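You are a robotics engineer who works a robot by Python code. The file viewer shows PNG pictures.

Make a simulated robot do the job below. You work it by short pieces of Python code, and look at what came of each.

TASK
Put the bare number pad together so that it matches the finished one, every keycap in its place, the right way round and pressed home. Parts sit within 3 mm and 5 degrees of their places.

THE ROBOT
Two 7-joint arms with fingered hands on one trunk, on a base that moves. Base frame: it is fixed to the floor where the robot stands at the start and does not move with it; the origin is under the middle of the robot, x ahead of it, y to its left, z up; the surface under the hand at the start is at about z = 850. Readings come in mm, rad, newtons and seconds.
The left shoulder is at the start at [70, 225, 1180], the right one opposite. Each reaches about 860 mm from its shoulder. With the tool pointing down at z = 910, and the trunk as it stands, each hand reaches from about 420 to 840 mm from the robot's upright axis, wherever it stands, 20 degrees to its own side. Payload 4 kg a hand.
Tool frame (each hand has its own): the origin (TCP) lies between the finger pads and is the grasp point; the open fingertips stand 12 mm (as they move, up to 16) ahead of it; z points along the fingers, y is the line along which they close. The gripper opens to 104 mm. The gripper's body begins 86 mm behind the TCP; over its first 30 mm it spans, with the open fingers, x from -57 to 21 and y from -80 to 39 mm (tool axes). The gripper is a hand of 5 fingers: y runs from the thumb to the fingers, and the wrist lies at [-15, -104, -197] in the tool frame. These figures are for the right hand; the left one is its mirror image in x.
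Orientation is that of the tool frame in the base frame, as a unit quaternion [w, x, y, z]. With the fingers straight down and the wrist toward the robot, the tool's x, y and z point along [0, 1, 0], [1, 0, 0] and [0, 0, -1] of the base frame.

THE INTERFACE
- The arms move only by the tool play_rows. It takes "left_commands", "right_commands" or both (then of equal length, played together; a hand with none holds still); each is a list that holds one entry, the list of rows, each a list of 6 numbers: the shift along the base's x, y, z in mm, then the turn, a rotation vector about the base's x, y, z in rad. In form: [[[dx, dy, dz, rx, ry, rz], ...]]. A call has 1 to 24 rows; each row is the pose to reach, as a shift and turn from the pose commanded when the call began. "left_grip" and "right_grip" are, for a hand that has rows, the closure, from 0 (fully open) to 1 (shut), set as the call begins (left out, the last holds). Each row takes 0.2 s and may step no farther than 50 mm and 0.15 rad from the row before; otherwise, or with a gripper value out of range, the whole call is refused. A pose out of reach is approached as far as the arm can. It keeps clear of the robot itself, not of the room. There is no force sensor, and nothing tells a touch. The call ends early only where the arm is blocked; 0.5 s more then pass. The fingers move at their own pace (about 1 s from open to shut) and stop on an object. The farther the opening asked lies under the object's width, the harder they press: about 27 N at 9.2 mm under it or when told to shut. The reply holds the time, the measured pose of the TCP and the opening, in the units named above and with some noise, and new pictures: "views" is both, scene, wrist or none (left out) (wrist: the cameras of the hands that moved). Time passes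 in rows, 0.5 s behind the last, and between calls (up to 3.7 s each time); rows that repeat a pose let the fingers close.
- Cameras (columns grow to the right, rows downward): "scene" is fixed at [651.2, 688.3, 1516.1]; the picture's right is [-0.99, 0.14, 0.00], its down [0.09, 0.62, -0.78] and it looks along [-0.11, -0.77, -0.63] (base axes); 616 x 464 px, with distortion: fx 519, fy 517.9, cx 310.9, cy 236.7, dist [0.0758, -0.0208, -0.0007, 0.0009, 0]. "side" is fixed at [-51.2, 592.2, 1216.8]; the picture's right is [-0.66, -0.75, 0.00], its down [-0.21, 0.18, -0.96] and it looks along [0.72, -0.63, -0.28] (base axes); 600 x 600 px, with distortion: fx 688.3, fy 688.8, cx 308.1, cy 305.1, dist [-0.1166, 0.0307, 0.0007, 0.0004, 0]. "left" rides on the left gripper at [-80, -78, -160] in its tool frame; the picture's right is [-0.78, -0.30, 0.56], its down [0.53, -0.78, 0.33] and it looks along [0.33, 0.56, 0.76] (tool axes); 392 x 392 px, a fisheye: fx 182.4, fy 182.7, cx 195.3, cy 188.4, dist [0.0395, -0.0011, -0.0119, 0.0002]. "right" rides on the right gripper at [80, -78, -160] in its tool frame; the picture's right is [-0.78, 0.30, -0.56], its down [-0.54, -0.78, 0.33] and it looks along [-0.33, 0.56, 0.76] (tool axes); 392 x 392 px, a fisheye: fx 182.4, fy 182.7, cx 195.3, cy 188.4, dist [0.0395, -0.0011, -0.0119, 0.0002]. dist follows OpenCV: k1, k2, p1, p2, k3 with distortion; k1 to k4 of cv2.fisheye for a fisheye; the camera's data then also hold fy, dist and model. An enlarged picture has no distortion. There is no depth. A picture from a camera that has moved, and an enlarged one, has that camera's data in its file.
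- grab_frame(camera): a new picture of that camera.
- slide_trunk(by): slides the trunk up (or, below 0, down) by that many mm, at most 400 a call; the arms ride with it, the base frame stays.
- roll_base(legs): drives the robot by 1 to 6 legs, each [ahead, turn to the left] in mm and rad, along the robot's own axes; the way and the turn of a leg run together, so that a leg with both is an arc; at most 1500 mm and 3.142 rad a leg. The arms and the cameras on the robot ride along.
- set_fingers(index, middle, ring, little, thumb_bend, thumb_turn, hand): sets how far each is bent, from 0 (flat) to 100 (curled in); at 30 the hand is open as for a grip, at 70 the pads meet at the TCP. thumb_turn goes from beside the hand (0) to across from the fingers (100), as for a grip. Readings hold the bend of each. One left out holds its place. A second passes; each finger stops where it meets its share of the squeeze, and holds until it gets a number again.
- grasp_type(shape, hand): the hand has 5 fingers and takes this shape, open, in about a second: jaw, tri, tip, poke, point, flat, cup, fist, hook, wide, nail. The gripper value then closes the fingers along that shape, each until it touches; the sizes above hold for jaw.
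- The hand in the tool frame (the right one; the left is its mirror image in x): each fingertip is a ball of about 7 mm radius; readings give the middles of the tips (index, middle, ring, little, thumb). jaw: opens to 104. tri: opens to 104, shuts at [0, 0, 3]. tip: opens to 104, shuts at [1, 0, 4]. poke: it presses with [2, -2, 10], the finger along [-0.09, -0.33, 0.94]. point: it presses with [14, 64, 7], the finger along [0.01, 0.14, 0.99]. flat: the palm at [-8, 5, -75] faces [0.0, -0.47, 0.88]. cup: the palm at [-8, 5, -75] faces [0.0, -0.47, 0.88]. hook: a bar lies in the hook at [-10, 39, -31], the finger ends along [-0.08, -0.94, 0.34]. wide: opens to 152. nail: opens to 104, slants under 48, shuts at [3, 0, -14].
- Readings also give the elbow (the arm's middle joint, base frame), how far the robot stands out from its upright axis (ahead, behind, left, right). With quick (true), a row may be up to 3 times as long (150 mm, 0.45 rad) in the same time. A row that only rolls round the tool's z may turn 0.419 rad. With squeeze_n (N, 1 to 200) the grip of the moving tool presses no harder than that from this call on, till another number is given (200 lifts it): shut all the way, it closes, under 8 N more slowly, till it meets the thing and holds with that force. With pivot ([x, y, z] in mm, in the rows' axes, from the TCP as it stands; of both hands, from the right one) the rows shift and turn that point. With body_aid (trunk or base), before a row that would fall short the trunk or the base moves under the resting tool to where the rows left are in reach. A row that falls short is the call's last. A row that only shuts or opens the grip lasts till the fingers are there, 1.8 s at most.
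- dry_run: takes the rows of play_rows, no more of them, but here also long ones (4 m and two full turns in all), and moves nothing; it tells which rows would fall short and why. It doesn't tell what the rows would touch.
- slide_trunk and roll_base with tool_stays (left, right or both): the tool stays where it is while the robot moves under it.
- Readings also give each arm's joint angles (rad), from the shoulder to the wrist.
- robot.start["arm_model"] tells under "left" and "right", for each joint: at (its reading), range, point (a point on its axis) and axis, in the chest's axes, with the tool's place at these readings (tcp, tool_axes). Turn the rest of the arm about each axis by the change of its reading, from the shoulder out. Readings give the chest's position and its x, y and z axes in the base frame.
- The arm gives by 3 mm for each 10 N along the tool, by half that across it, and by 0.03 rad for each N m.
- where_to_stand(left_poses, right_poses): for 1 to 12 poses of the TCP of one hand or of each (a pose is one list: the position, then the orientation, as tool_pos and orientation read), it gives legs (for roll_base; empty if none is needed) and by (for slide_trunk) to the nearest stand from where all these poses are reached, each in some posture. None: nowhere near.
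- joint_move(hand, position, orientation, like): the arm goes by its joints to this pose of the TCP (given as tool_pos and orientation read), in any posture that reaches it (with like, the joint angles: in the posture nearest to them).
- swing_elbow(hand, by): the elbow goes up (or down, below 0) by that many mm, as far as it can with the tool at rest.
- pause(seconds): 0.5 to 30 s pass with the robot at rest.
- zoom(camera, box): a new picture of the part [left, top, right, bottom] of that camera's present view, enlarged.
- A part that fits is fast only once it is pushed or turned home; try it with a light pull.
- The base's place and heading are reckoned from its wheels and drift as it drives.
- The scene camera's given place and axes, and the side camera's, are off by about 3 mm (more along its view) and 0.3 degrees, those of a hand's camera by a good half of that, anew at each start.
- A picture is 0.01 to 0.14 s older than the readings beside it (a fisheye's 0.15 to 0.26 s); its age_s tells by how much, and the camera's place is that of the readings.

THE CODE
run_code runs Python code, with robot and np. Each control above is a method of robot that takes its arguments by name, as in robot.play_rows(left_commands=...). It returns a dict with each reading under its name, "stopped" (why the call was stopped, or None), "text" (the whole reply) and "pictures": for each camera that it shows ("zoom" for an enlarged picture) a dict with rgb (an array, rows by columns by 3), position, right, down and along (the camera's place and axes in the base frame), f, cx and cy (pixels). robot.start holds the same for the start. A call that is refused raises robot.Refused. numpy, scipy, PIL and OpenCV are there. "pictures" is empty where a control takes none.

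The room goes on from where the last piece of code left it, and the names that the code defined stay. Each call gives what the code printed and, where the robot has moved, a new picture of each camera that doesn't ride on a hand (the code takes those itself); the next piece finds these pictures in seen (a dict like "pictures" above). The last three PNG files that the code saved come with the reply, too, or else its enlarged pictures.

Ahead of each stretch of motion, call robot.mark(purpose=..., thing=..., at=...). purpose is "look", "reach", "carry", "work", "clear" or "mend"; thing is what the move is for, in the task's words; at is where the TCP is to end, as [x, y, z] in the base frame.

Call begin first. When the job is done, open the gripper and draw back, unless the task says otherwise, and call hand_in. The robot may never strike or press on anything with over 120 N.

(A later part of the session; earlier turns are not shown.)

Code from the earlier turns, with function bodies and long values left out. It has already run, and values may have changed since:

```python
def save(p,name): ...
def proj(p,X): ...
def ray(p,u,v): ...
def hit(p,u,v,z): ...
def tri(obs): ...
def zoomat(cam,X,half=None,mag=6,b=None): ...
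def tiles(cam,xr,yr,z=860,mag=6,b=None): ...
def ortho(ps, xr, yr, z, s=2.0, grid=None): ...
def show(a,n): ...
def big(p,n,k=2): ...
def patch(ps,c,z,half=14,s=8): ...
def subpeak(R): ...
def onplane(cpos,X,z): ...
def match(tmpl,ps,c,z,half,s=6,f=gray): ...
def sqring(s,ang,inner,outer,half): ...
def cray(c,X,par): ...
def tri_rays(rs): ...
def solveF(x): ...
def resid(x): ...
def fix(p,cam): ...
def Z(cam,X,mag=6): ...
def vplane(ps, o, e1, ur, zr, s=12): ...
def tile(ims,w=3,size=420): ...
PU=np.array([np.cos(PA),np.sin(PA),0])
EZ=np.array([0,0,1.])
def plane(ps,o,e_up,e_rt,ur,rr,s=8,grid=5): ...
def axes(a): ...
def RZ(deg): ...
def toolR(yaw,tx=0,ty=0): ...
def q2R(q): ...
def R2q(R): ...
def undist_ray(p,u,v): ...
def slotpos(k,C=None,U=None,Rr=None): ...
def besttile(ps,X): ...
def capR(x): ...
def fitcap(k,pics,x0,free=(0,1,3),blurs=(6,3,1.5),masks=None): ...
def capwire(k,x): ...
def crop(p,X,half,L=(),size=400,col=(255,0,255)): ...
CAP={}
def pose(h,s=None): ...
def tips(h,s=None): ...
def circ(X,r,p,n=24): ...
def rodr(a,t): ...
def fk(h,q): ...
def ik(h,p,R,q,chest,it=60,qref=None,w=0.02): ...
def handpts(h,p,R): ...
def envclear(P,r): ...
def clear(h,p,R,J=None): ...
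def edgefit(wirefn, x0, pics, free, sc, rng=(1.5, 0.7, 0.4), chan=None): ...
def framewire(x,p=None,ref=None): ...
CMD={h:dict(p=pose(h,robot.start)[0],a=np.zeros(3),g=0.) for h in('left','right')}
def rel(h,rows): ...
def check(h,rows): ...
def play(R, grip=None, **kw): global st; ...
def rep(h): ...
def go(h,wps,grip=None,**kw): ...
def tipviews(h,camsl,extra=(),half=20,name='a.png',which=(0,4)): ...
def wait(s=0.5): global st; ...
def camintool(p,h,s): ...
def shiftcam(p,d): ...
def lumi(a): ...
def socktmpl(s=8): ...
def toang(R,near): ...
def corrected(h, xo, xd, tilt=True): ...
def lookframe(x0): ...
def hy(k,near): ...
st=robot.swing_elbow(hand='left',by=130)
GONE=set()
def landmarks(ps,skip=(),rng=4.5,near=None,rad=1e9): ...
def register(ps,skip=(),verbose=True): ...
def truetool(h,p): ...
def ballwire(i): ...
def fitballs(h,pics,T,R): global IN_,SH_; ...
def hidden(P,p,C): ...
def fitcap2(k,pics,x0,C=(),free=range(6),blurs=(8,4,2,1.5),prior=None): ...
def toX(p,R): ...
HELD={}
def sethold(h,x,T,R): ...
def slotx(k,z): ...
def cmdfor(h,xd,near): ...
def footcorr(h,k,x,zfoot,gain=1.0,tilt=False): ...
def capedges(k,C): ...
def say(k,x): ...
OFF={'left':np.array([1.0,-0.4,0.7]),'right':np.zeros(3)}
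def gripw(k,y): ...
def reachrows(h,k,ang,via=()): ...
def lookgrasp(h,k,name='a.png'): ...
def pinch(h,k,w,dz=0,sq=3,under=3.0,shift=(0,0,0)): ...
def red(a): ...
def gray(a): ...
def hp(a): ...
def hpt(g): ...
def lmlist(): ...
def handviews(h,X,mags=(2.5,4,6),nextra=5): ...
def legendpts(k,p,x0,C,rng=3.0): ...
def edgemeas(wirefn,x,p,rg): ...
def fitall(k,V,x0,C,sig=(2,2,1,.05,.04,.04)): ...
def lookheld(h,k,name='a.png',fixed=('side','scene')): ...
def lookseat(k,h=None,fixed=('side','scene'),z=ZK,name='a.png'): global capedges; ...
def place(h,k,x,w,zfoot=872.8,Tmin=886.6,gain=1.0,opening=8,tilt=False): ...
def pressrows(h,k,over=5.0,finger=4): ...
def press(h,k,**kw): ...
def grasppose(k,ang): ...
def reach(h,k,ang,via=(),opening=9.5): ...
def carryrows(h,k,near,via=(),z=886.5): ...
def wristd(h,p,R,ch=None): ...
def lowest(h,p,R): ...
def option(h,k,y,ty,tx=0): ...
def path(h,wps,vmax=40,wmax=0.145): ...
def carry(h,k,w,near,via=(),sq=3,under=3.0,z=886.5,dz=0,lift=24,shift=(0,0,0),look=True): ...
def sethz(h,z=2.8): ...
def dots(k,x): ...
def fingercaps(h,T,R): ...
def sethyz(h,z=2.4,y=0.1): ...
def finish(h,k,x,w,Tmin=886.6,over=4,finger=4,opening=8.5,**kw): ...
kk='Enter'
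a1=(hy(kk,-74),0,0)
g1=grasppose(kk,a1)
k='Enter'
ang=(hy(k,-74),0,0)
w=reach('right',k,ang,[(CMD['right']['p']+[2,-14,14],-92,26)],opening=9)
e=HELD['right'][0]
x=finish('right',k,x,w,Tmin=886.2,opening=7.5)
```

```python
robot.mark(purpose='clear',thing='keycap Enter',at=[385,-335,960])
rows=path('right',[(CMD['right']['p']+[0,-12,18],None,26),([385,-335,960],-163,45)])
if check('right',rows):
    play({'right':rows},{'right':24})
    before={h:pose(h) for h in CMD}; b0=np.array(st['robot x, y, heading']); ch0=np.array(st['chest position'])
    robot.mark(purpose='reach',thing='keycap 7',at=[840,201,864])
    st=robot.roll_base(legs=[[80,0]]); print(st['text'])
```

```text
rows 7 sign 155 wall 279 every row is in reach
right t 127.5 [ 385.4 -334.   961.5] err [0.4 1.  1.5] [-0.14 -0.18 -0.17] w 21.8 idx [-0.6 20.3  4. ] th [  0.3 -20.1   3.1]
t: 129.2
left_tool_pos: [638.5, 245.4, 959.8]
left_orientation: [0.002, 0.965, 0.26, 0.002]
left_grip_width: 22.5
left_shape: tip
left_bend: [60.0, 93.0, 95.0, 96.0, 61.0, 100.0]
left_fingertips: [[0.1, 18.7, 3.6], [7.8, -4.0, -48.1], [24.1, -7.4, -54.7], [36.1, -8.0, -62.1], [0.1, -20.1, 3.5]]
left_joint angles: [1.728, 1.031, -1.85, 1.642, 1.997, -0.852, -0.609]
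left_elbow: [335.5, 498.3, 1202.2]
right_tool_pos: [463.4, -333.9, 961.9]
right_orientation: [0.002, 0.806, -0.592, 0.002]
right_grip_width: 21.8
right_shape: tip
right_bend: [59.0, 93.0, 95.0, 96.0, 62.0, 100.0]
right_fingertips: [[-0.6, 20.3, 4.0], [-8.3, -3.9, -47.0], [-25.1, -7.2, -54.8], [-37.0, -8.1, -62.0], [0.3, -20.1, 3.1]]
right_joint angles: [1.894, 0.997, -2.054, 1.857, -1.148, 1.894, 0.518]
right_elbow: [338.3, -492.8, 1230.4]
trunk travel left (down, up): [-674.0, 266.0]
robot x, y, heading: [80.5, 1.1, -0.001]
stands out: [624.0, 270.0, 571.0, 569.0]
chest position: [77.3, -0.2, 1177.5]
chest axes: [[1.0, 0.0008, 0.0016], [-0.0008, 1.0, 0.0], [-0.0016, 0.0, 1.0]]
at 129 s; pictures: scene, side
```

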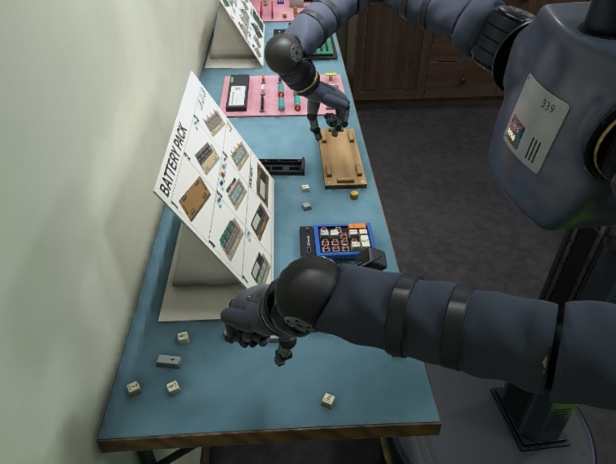

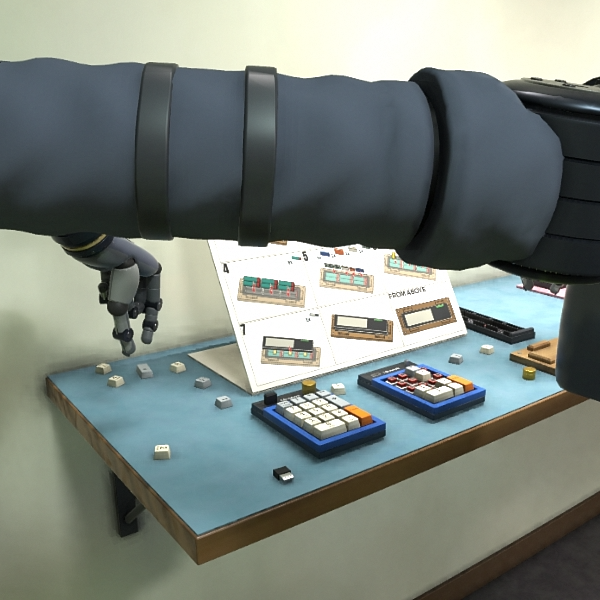

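```python
wait(); print(st['chest position'],st['robot x, y, heading'])
for h in CMD:
    p1,R1=pose(h); p0,R0_=before[h]; print(h,(p1-p0).round(1),np.degrees((R1*R0_.inv()).as_rotvec()).round(2))
dpos=np.mean([pose(h)[0]-before[h][0] for h in CMD],0); print(dpos)
CH=np.array(st['chest position'])
for h in CMD:
    CMD[h]['p']=CMD[h]['p']+[dpos[0],dpos[1],0]
    HV=handviews(h,CAP['-'][:3] if h=='left' else CAP['/'][:3]); T,R=truetool(h,HV[0]); print(h,'T-cmd',(T-CMD[h]['p']).round(2),np.degrees((R*CMD[h]['R'].inv()).as_rotvec()).round(2))
k='7'; ang=(hy(k,-68),0,46); print(option('left',k,ang[0],46))
g=grasppose(k,ang)-OFF['left']
wp=[(g+[-45,10,50],ang,40),(g+[-12,2,24],ang,22),(g+[-3,0,15],ang,8),(g+EZ*14,ang,3)]
check('left',path('left',wp+[(g,ang)]))
```

```text
[78.2, 0.3, 1178.5] [80.6, 1.1, -0.001]
left [78.2 -0.9  1.3] [-0.03  0.11  0.03]
right [79.7 -0.3 -0.6] [-0.18  0.14  0.57]
[78.95 -0.6   0.35]
reg n 26 [ 2.07 -2.94 -0.51] [ 0.13 -0.06 -0.09] rms 0.04
left T-cmd [ 0.92 -0.29  0.77] [ 0.04 -0.27  0.23]
reg n 12 [ 3.41  1.26 -0.99] [ 0.17 -0.09  0.01] rms 0.03
right T-cmd [ 2.01  1.09 -0.05] [ 0.07  0.15 -0.11]
7 y-68 ty46: sign 98 wall 13 d 557 low 10 -> y85 sign -21 d 626
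rows 13 sign 69 wall 14 every row is in reach
at 130 s; pictures: scene, side, 749_zoom.png, 750_zoom.png, 751_zoom.png
```

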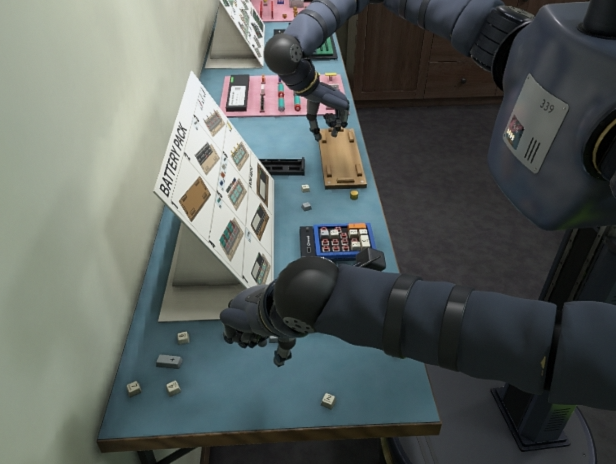

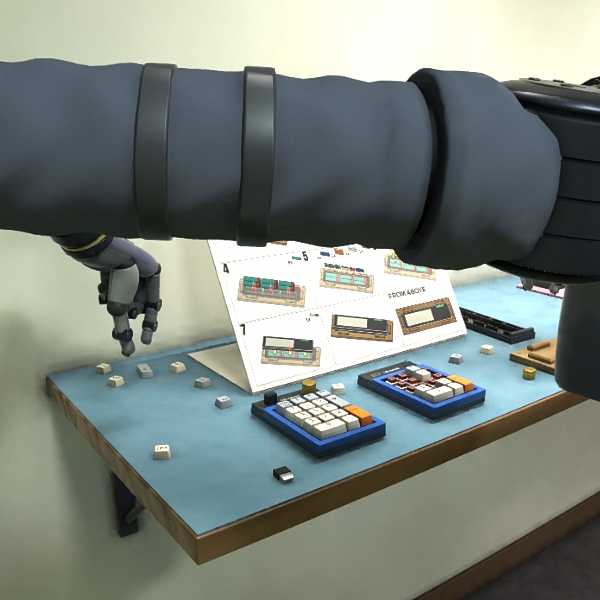

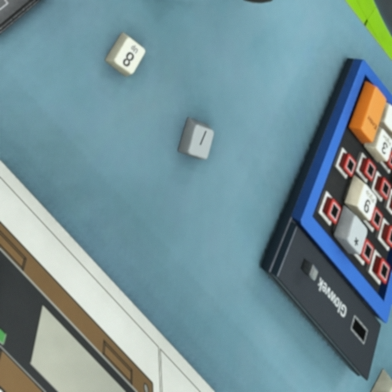

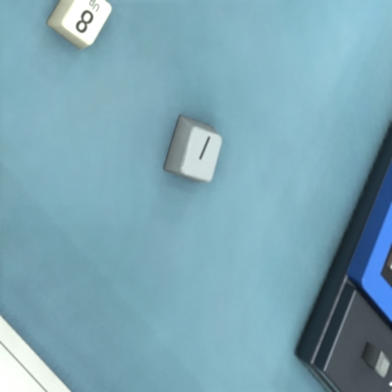

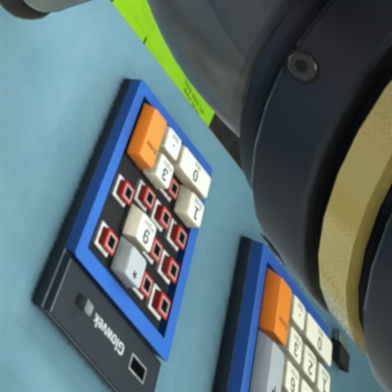

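```python
OFF['left']=np.array([0.9,-0.3,0.8]); OFF['right']=np.array([1.5,0.5,0.8])
go('left',wp,grip=24); wait(); print(st['left_elbow'])
T,R=lookgrasp('left',k)
print('cap rel. TCP, base axes',(CAP[k][:3]-T).round(2),'wanted',(CAP[k][:3]-grasppose(k,ang)).round(2))
X=CAP[k][:3]+[0,0,30]; show(tile([crop(Z(c,X,4),X,70,(),600) for c in('scene','side')],2,600),'b.png')
```

```text
left t 132.6 [839.  201.1 876.2] err [ 0.8  0.3 -0.1] [-0.09 -0.46  0.02] w 22.5 idx [ 0.1 18.7  3.6] th [  0.1 -20.1   3.5]
[431.4, 395.3, 1143.2]
reg n 5 [ 1.31 -2.    0.15] [ 0.01  0.02 -0.05] rms 0.02
7 T-cmd [-0.26 -0.13  1.1 ] Tz 877.39 cap in tool [-9.77  0.18 13.22] moved [-0.01 -0.03  0.  ] [0.96] [1.0]
cap rel. TCP, base axes [  2.72   0.85 -16.19] wanted [ 1.46  1.02 -2.09]
at 133 s; pictures: scene, side, a.png, b.png
```

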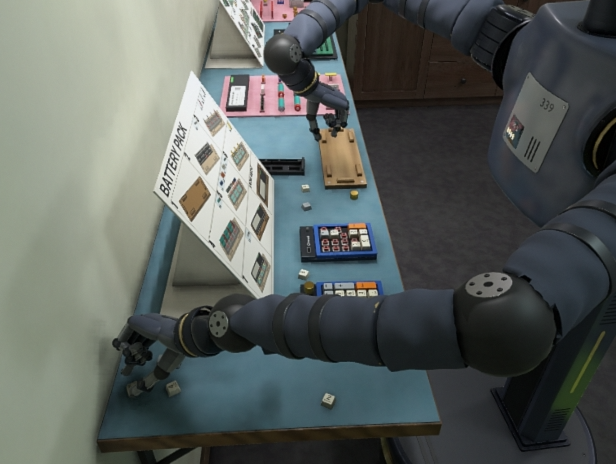

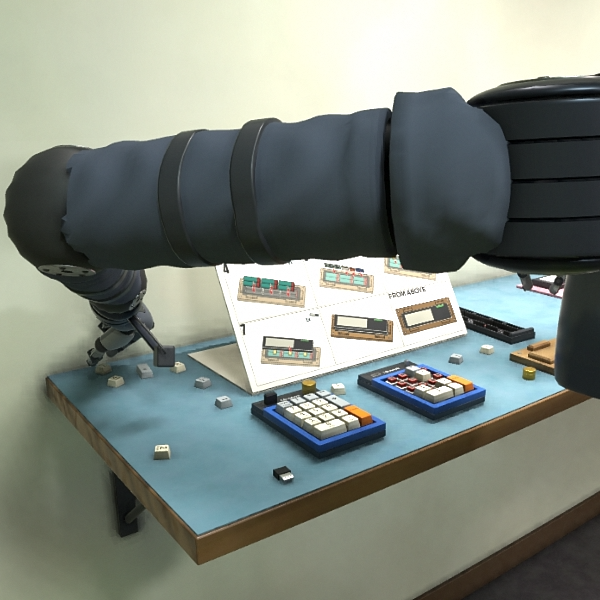

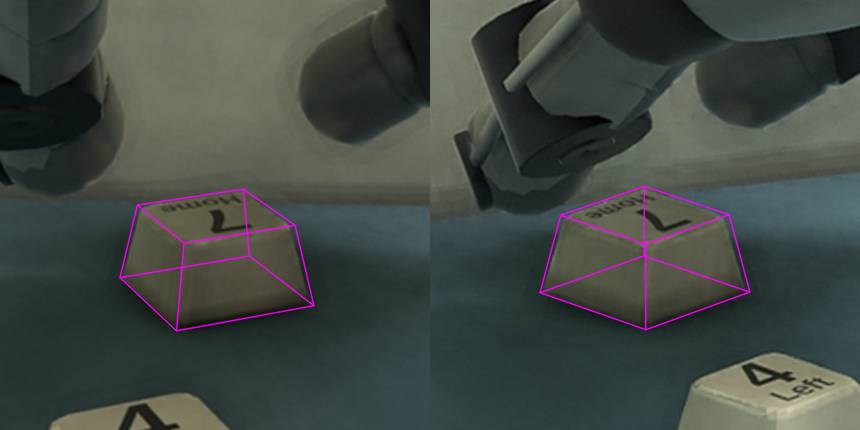

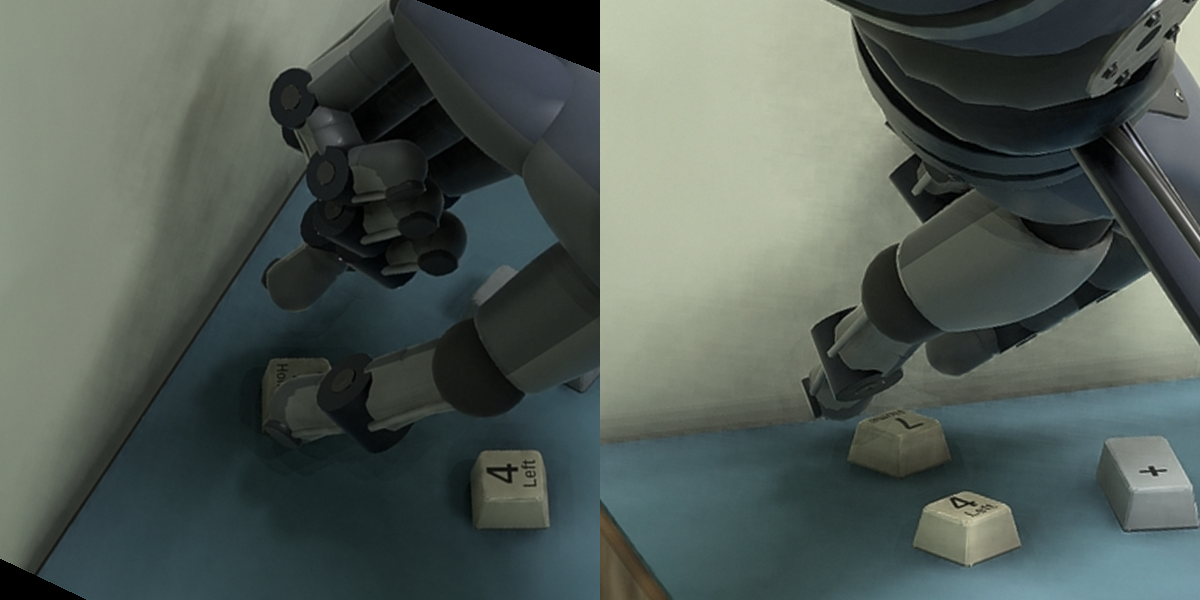

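```python
g=CMD['left']['p']+(grasppose(k,ang)-T)-EZ*.3
go('left',[(g+EZ*5,ang,10),(g+EZ*1,ang,4),(g,ang,1)]); wait(); rep('left')
T,R=lookgrasp('left',k); print('cap rel. TCP, base axes',(CAP[k][:3]-T).round(2))
```

```text
left t 133.8 [839.4 201.1 862. ] err [-0.1  0.5  0.1] [-0.12 -0.31  0.01] w 22.5 idx [ 0.1 18.7  3.6] th [  0.1 -20.1   3.5]
left t 134.3 [839.4 201.  862.2] err [-0.1  0.4  0.3] [-0.12 -0.31  0.01] w 22.5 idx [ 0.1 18.7  3.6] th [  0.1 -20.1   3.5]
reg n 5 [-0.69 -1.53  0.99] [ 0.12  0.01 -0.04] rms 0.01
7 T-cmd [-0.08 -0.38  0.92] Tz 862.81 cap in tool [-0.1  -0.69  2.23] moved [-0.1  -0.06  0.  ] [0.95] [1.0]
cap rel. TCP, base axes [ 1.28  1.27 -1.61]
at 134 s; pictures: scene, side, a.png
```

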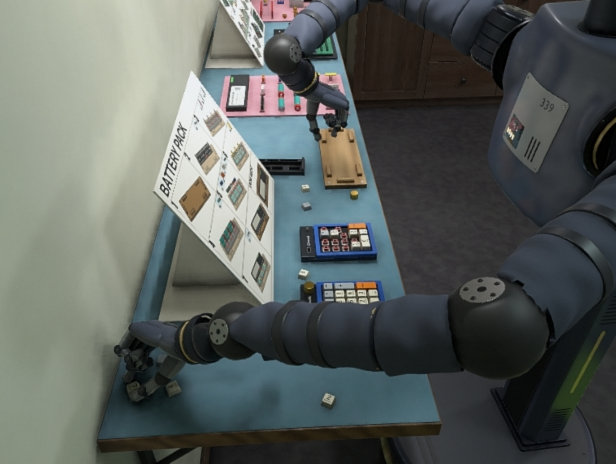

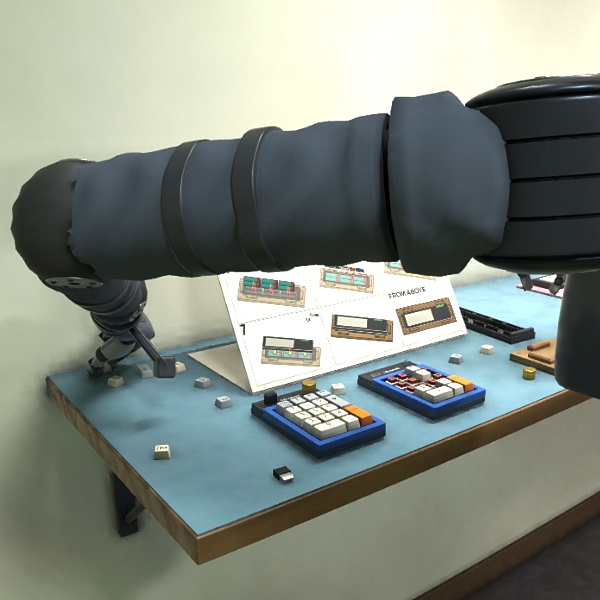

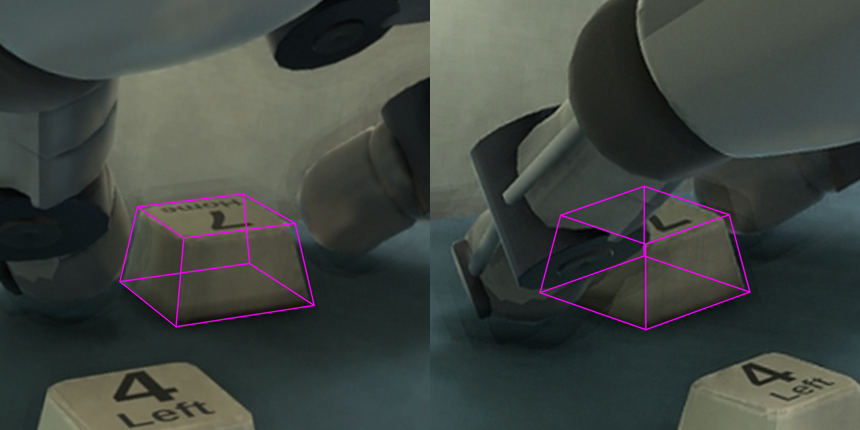

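```python
p0=CMD['left']['p'].copy(); ps_=np.array([652,236,p0[2]+0.3])
wp=[(p0+EZ*6,None,6),(p0+[-6,1,22],None,18),(ps_+[12,0,20],None,42),(ps_+EZ*7,None,18),(ps_+EZ*1.5,None,6),(ps_,None,2)]
check('left',path('left',wp))
go('left',[(p0,None)],grip=11.6,squeeze_n=3); GONE.add(k)
robot.mark(purpose='carry',thing='keycap 7',at=ps_.round().tolist())
go('left',wp)
x0=CAP[k].copy(); x0[:2]+=(ps_-p0)[:2]
pa=Z('side',x0[:3],7); pb=Z('scene',x0[:3],7); pc=Z('left',x0[:3],6)
show(tile([crop(p,x0[:3]-[0,0,4],26,capwire(k,x0),430) for p in(pc,pa,pb)],3,430),'a.png')
```

```text
rows 10 sign 68 wall 13 every row is in reach
left t 135.2 [839.5 201.1 862.4] err [0.  0.5 0.5] [-0.12 -0.31  0.01] w 10.8 idx [-0.8 12.   3.9] th [ -0.5 -14.6   2.5]
left t 137.6 [652.2 237.4 862.6] err [0.2 1.4 0.4] [-0.14 -0.47  0.13] w 13.7 idx [-0.8 12.   3.9] th [ -0.5 -14.6   2.5]
at 138 s; pictures: scene, side, a.png
```

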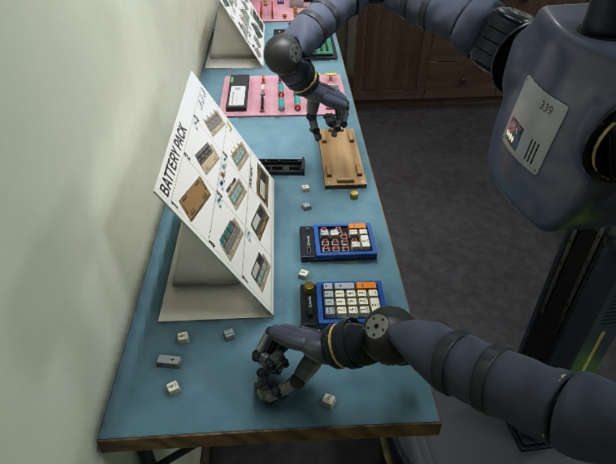

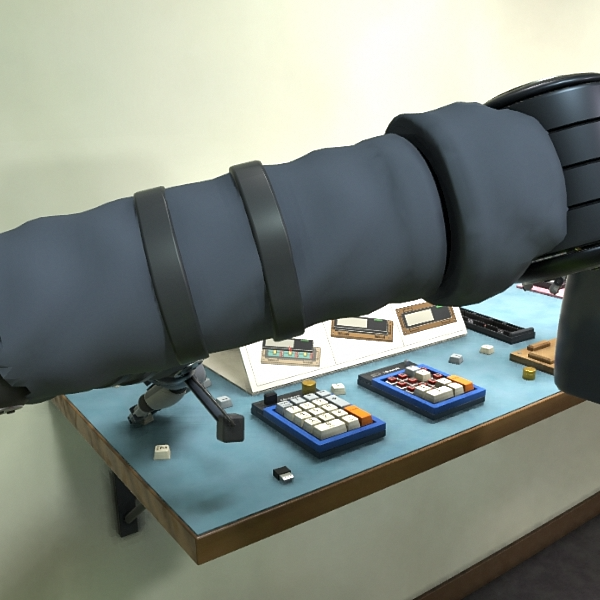

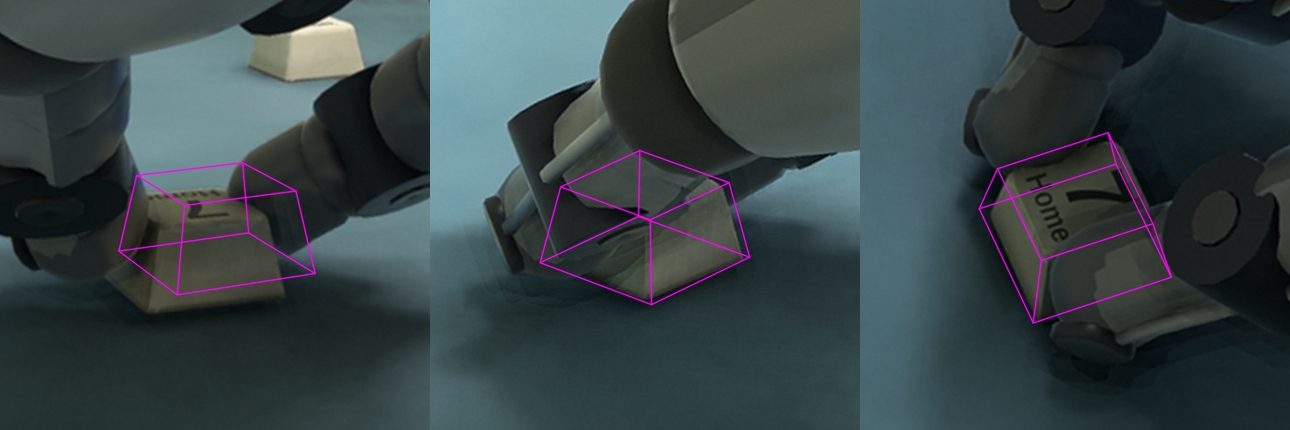

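```python
robot.mark(purpose='reach',thing='keycap 7',at=[653,236,864])
go('left',[(CMD['left']['p'],None)],grip=24)
pb=Z('scene',x0[:3],7); x,m,f=fitcap2(k,[pb],x0,fingercaps('left',CMD['left']['p']+OFF['left'],CMD['left']['R']),free=(0,1,3)); print(x-x0,m,f)
CAP[k]=x; ang=(hy(k,-158),0,0); g=grasppose(k,ang)-OFF['left']; p0=CMD['left']['p']
wp=[(p0+EZ*18,None,10),(g+EZ*26,(-110,0,22)),(g+EZ*16,ang)]
check('left',path('left',wp+[(g,ang),(g+EZ*30,ang),([600,200,915],-140),(slotpos('7')+EZ*910,-5),(slotpos('7')+EZ*885,-5)]))
go('left',wp); print(st['left_elbow'],st['left_joint angles'])
V={c:Z(c,x[:3],7) for c in('side','scene')}; C=fingercaps('left',CMD['left']['p']+OFF['left'],CMD['left']['R'])
xx,info,rms=fitall(k,V,x,C,sig=(2,2,.05,.08,.002,.002)); print(xx-x,info,rms)
show(tile([crop(V[c],x[:3]-[0,0,4],26,capwire(k,xx),430) for c in V],2,430),'a.png')
```

```text
left t 139.1 [652.5 237.3 862.3] err [0.5 1.3 0.1] [-0.12 -0.31  0.01] w 23.1 idx [ 0.1 19.5  3.5] th [  0.4 -19.9   3.4]
[-0.62139982  0.87664464  0.         -0.009866    0.          0.        ] [0.94] [1.0]
rows 38 sign 53 wall 77 every row is in reach
left t 143.2 [651.8 238.3 878.8] err [ 0.4  0.7 -0.3] [-0.35  0.1   0.38] w 23.1 idx [ 0.1 19.5  3.5] th [ -1.2 -20.    2.1]
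[463.5, 330.9, 1152.0] [1.499, 0.38, -1.883, 0.688, 2.192, -1.82, -2.482]
[-0.05733448  0.03442995 -0.06246902  0.0043507   0.00067491  0.00030182] {'side': (0.91, 24), 'scene': (0.91, 24)} 0.71
at 143 s; pictures: scene, side, a.png
```

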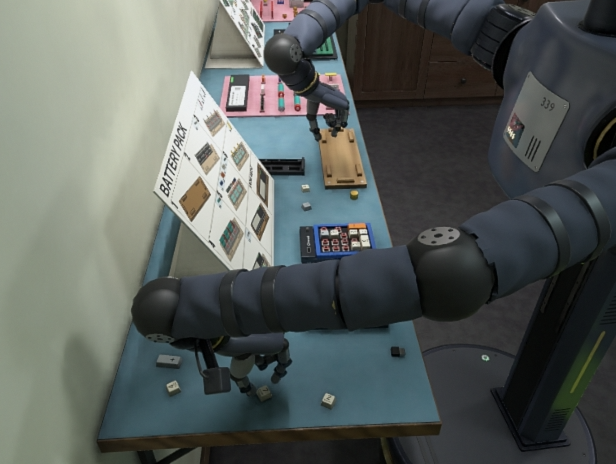

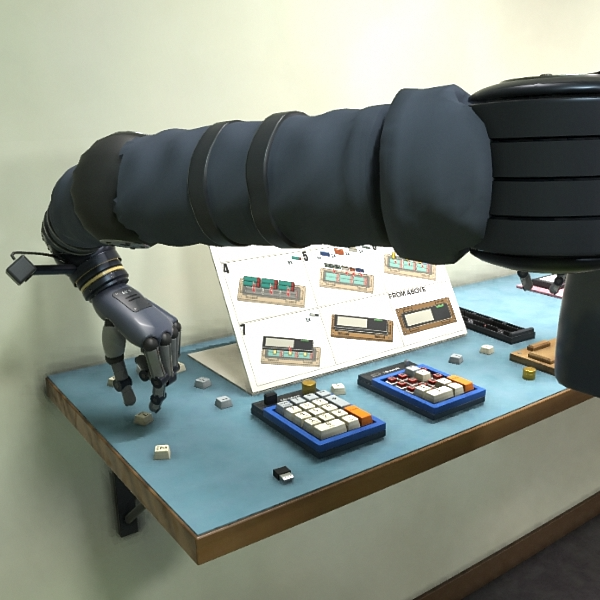

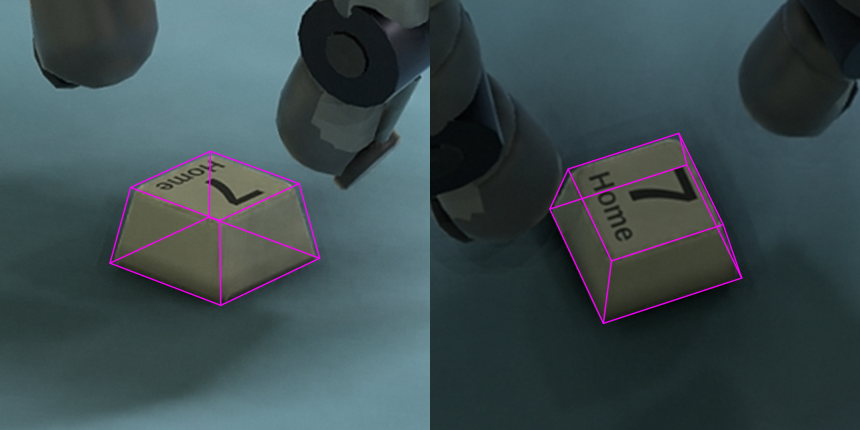

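```python
CAP[k]=np.r_[xx[:2],861.2,xx[3],0,0]; ang=(hy(k,-158),0,0); w=14.6
g=grasppose(k,ang)-OFF['left']-EZ*.4
go('left',[(g+EZ*5,ang,11),(g+EZ*1,ang,4),(g,ang,1)]); T,R=lookgrasp('left',k); e=HELD['left'][0]
if abs(e[0])<1.3 and abs(e[1])<2 and e[2]<4.6:
    sethyz('left',2.6,0); x=carry('left',k,w,-5,[([560,165,912],-100,40)],dz=-.2)
```

```text
left t 144.2 [652.3 239.9 862.9] err [0.9 2.2 0.2] [-0.28  0.19  0.13] w 23.1 idx [ 0.1 19.5  3.5] th [ -1.2 -20.    2.1]
reg n 2 [-2.32 -2.1   1.47] [-0.08 -0.01 -0.13] rms 0.01
7 T-cmd [0.52 0.03 3.51] Tz 866.21 cap in tool [ 0.1  -0.63  5.01] moved [-0.02  0.01  0.  ] [0.99] [1.0]
at 144 s; pictures: scene, side, a.png
```

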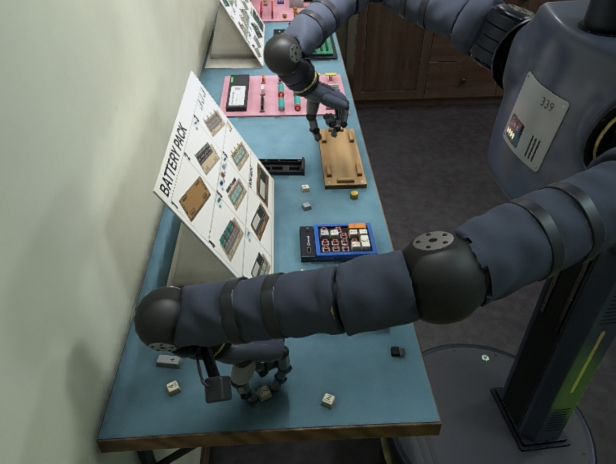

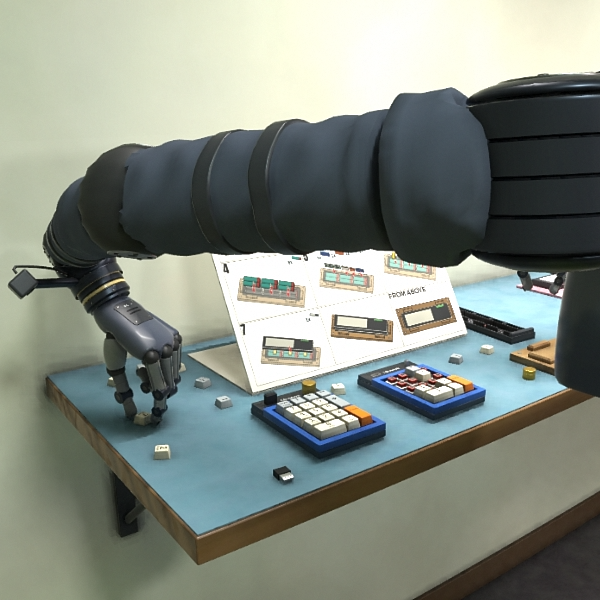

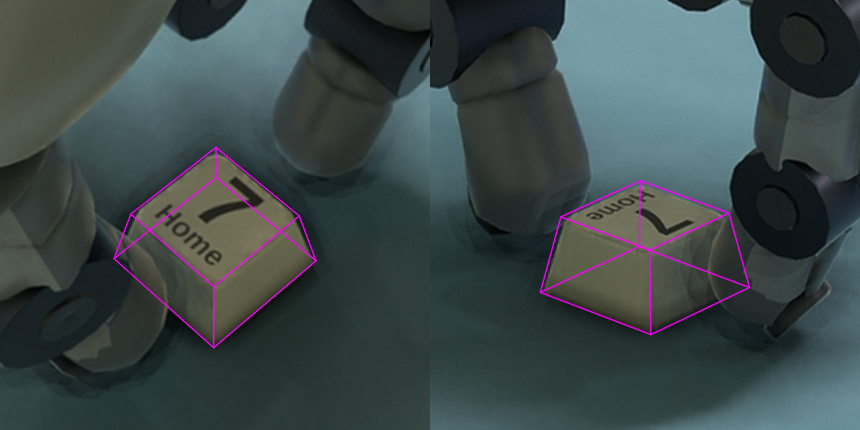

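```python
sethyz('left',2.6,0); x=carry('left',k,w,-5,[([560,165,912],-100,40)],dz=-.2)
```

```text
rows 24 sign 67 wall 77 every row is in reach
left t 145.1 [652.3 239.8 862.9] err [0.9 2.1 0.4] [-0.28  0.19  0.13] w 11.9 idx [-1.6 12.1  3.6] th [  0.  -15.2   3.7]
left t 150.3 [492.3 -50.7 887.9] err [ 0.8  0.5 -0.6] [ 0.03 -0.38  0.42] w 9.5 idx [-0.9 12.   5. ] th [  0.  -15.2   3.7]
reg n 17 [0.92 1.29 0.07] [ 0.03 -0.07 -0.03] rms 0.03
7 foot du -1.02 dr -0.47 z 875.70 top z 885.70 yaw -2.6 tilt [0.2 0.3]
{'left': (0.91, 12), 'side': (0.89, 11), 'scene': (0.79, 12)} 0.87 | T [492.08 -50.68 890.03] T-cmd [0.62 0.47 1.53] in tool [-0.21 -0.65  4.33]
at 151 s; pictures: scene, side, a.png
```

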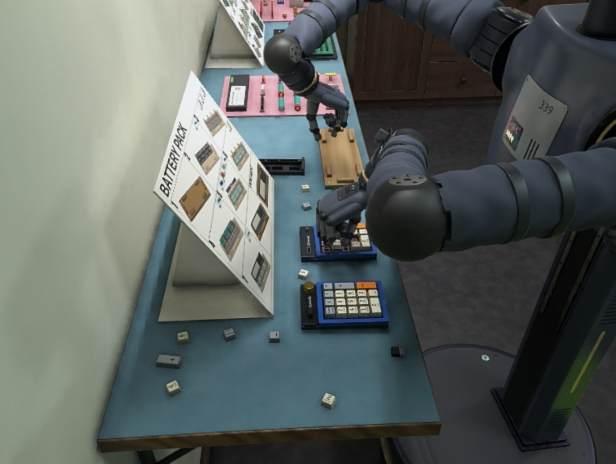

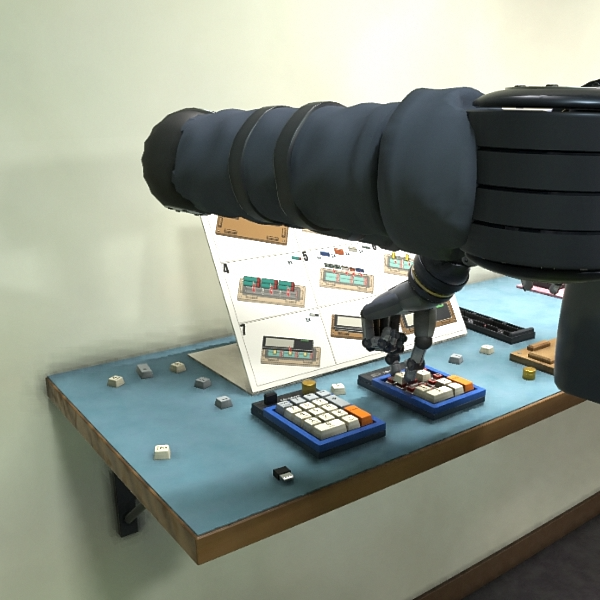

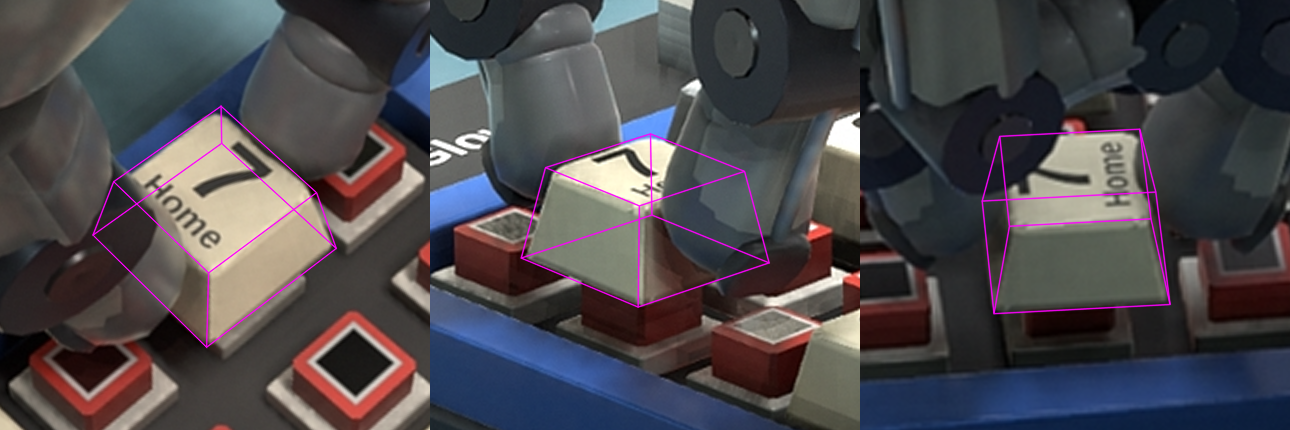

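```python
OFF['left']=np.array([0.7,0.1,1.3])
x=finish('left',k,x,w,Tmin=887.0)
```

```text
left t 151.6 [492.3 -49.9 886.1] err [-0.1  1.8  0.4] [ 0.12 -0.47  0.16] w 9.5 idx [-0.9 12.   5. ] th [  0.  -15.2   3.7]
left t 152.8 [492.5 -50.1 885.8] err [0.1 1.6 0.1] [ 0.12 -0.47  0.16] w 20.1 idx [-0.5 19.   5.7] th [  0.1 -20.4   2.7]
reg n 17 [ 1.64  0.61 -0.62] [ 0.18 -0.01 -0.03] rms 0.03
7 foot du 0.16 dr -0.16 z 868.72 top z 878.72 yaw 0.5 tilt [0. 0.]
{'left': 0.92, 'side': 0.91, 'scene': 0.94} 0.24
left t 154.5 [511.6 -51.5 895.1] err [ 0.2  0.7 -0.2] [ 0.12 -0.47  0.16] w 20.7 idx [-0.5 19.   5.7] th [  0.2 -18.8   2.4]
reg n 25 [ 2.37 -0.5  -2.36] [ 0.16  0.05 -0.08] rms 0.04
7 foot du 0.07 dr -0.06 z 869.14 top z 879.14 yaw 0.4 tilt [0.  0.1]
{'left': 0.65, 'side': 0.92, 'scene': 0.85} 0.05
CLICKED 7
at 154 s; pictures: scene, side, a.png
```

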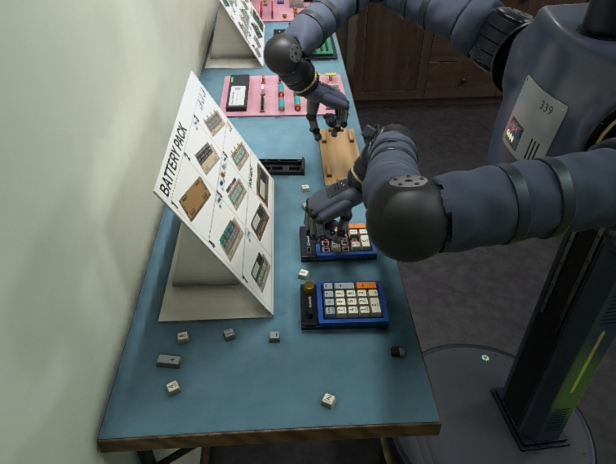

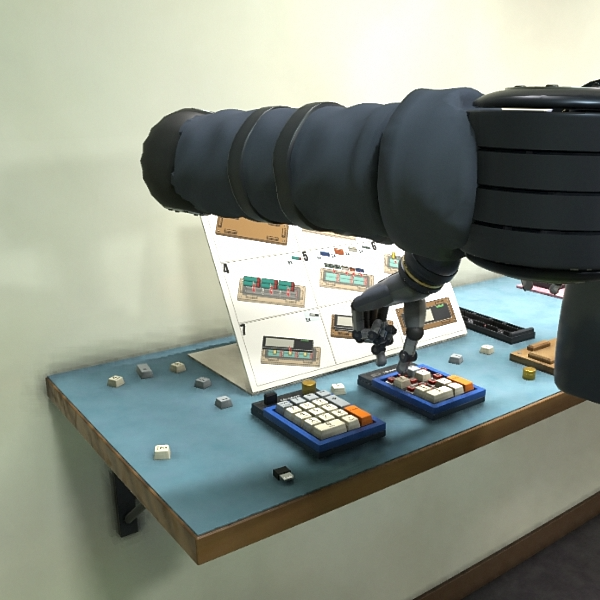

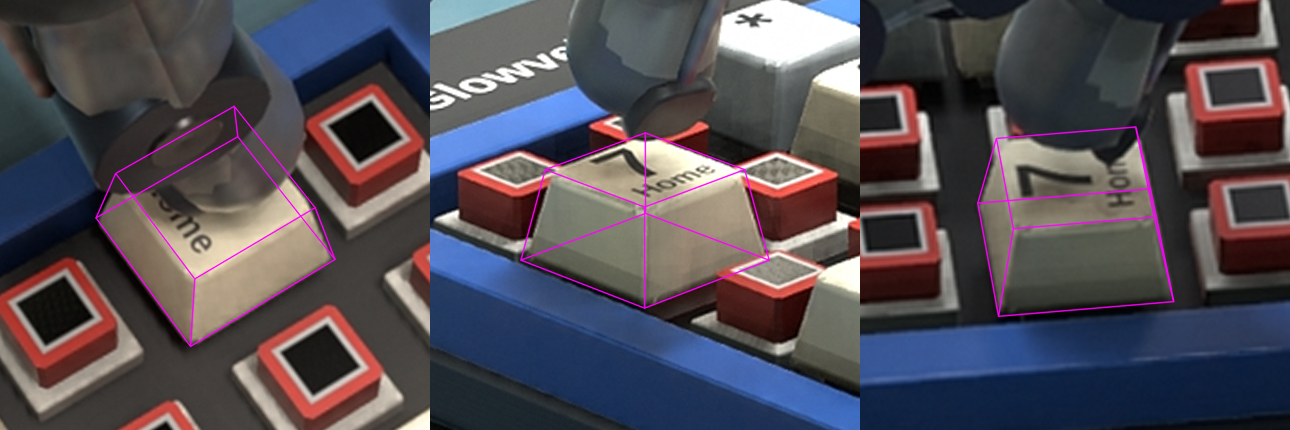

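```python
def reach(h,k,ang,via=(),opening=9.5,deep=.7,app=(0,0,0),settle=False):
    w=gripw(k,ang[0]); robot.mark(purpose='reach',thing='keycap '+k,at=grasppose(k,ang).round().tolist())
    g=grasppose(k,ang)-OFF[h]-EZ*deep; app=np.array(app,float)
    rows=path(h,list(via)+[(g+EZ*30+app,ang,42),(g+EZ*14+app*.15,ang,20),(g+EZ*5,ang,10),(g+EZ*1,ang,4),(g,ang,1)])
    if not check(h,rows): raise RuntimeError('not in reach')
    play({h:rows},{h:w+opening})
    if settle: wait()
    T,R=lookgrasp(h,k); print('cap rel TCP',(CAP[k][:3]-T).round(2),'wanted',(CAP[k][:3]-grasppose(k,ang)).round(2)); return w
k='Num'; ang=(hy(k,17),0,-15)
w=reach('left',k,ang,[(CMD['left']['p']+[0,18,18],None,28),([575,150,915],(6,0,-10),42)],app=(-14,14,0))
```

```text
rows 14 sign 22 wall 126 every row is in reach
left t 157.7 [700.9 121.8 862.2] err [1.  0.2 0.5] [-0.12  0.04  0.07] w 24.1 idx [-0.4 17.5  4. ] th [ -0.1 -20.4   3.1]
reg n 3 [0.63 0.27 0.28] [0.   0.02 0.02] rms 0.01
Num T-cmd [ 0.1  -0.78  2.52] Tz 864.25 cap in tool [0.46 0.45 3.04] moved [ 0.03 -0.02  0.  ] [0.9] [1.0]
cap rel TCP [ 0.5  -0.18 -3.05] wanted [-0.1  -1.06 -2.53]
at 158 s; pictures: scene, side, a.png
```

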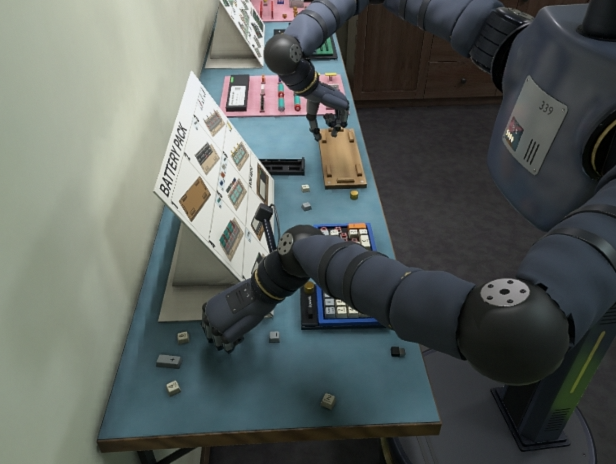

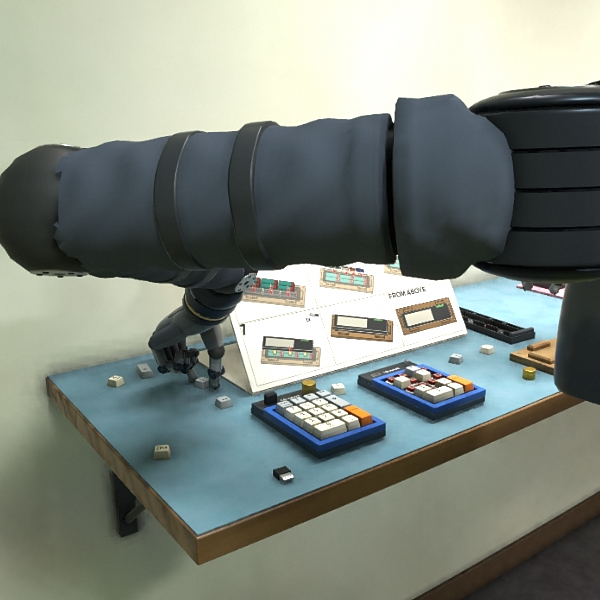

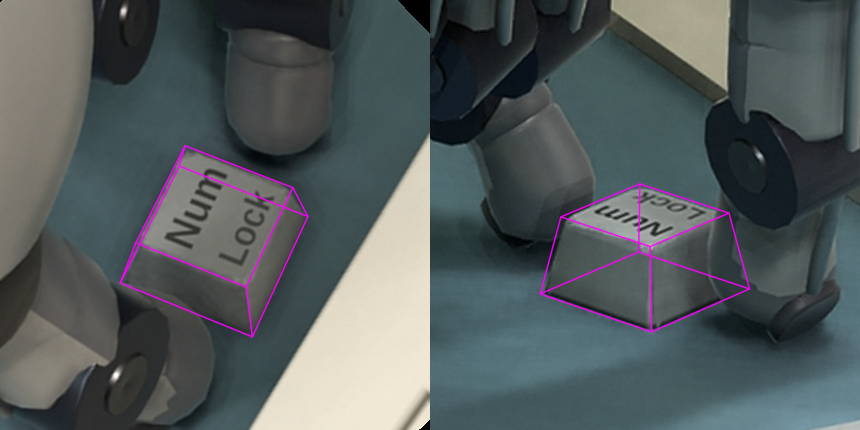

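```python
sethyz('left',2.3,0); x=carry('left',k,w,-95,[([640,152,903],(0,0,-15),40),([560,135,914],(-25,0,-15),42)],shift=(0,.4,0))
```

```text
rows 20 sign 22 wall 126 every row is in reach
left t 158.8 [700.2 123.4 862.5] err [0.3 1.4 0.8] [-0.12  0.04  0.07] w 17.4 idx [-0.8 12.7  2.9] th [ -1.6 -13.8   1.8]
left t 163.0 [511.5 -53.5 886.3] err [ 0.6 -0.3 -1.4] [-0.26  0.08  0.16] w 16.0 idx [-0.8 12.7  2.9] th [  0.  -14.2   3.8]
reg n 14 [-0.39 -1.87  0.46] [-0.07 -0.17 -0.07] rms 0.04
Num foot du -0.35 dr -0.22 z 876.42 top z 886.42 yaw -0.6 tilt [1.  1.2]
{'left': (0.95, 12), 'side': (0.76, 10), 'scene': (None, 0)} 0.65 | T [511.26 -53.31 889.17] T-cmd [ 0.36 -0.1   1.47] in tool [ 0.59 -0.3   2.69]
at 164 s; pictures: scene, side, a.png
```

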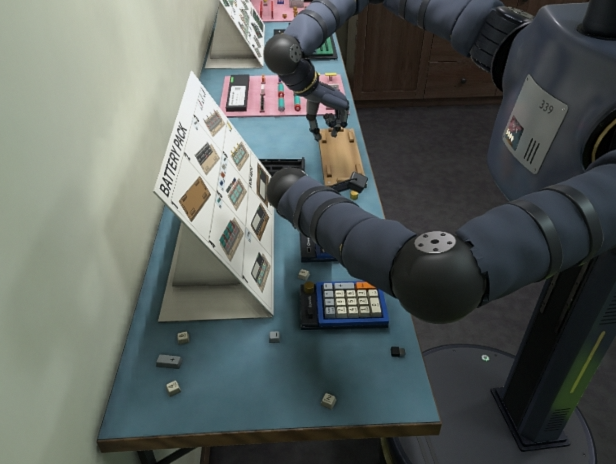

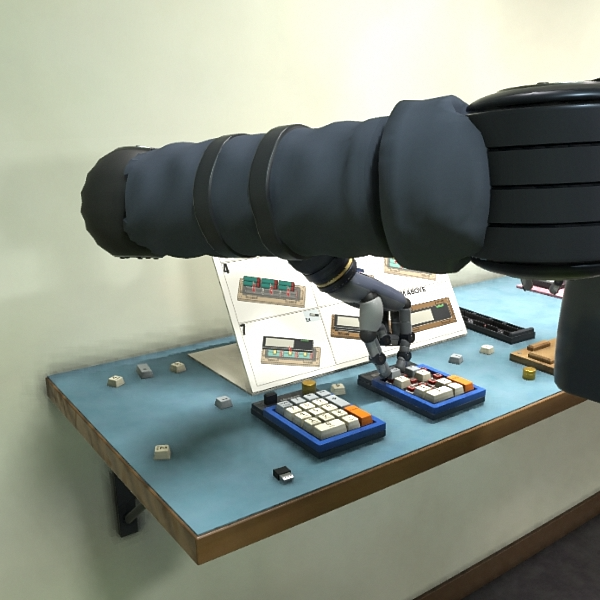

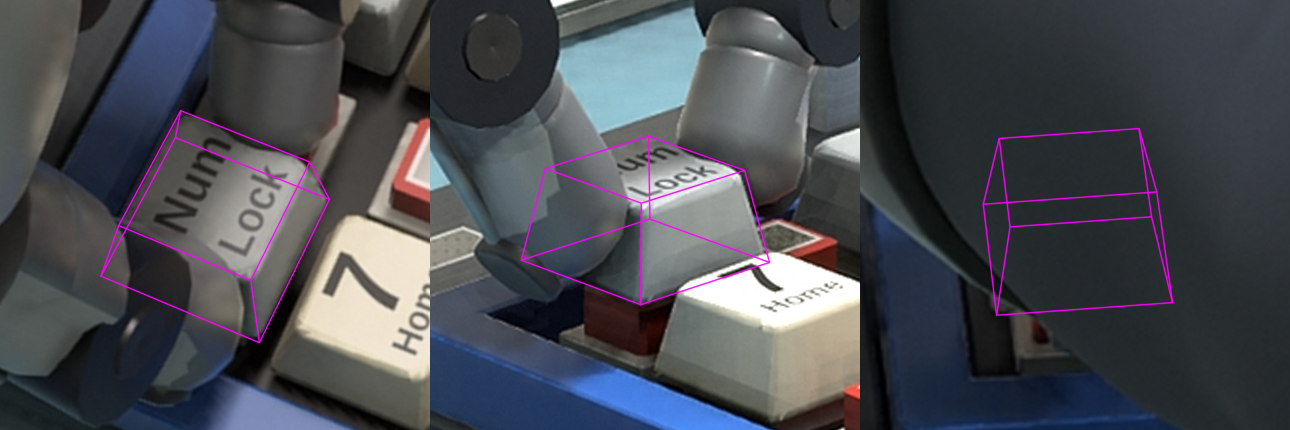

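```python
OFF['left']=np.array([0.5,-0.1,1.4])
x=finish('left',k,x,w,Tmin=886.6,finger=0,over=4.5)
```

```text
left t 164.3 [512.9 -51.9 885.2] err [1.7 1.6 0. ] [-0.17  0.06  0.23] w 16.0 idx [-0.8 12.7  2.9] th [  0.  -14.2   3.8]
left t 165.6 [512.8 -52.1 885.2] err [1.6 1.4 0. ] [-0.18  0.06  0.11] w 24.4 idx [ 0.  17.5  3.5] th [  0.3 -18.4   3.2]
reg n 14 [-0.07 -1.77  0.11] [0.05 0.11 0.  ] rms 0.04
Num foot du 0.23 dr 0.08 z 868.69 top z 878.69 yaw -0.7 tilt [ 0.  -0.1]
{'left': 0.97, 'side': 0.96, 'scene': None} 0.09
left t 167.3 [513.3 -34.3 895.3] err [0.4 0.5 0.6] [-0.07 -0.05  0.1 ] w 21.7 idx [ 0.4 20.   5.1] th [  0.3 -18.4   3.2]
reg n 21 [ 0.26 -2.01 -3.65] [-0.03  0.08 -0.06] rms 0.05
Num foot du 0.07 dr 0.03 z 869.10 top z 879.10 yaw -1.1 tilt [-0.4 -0. ]
{'left': 0.74, 'side': 0.95, 'scene': None} 0.15
CLICKED Num
at 167 s; pictures: scene, side, a.png
```

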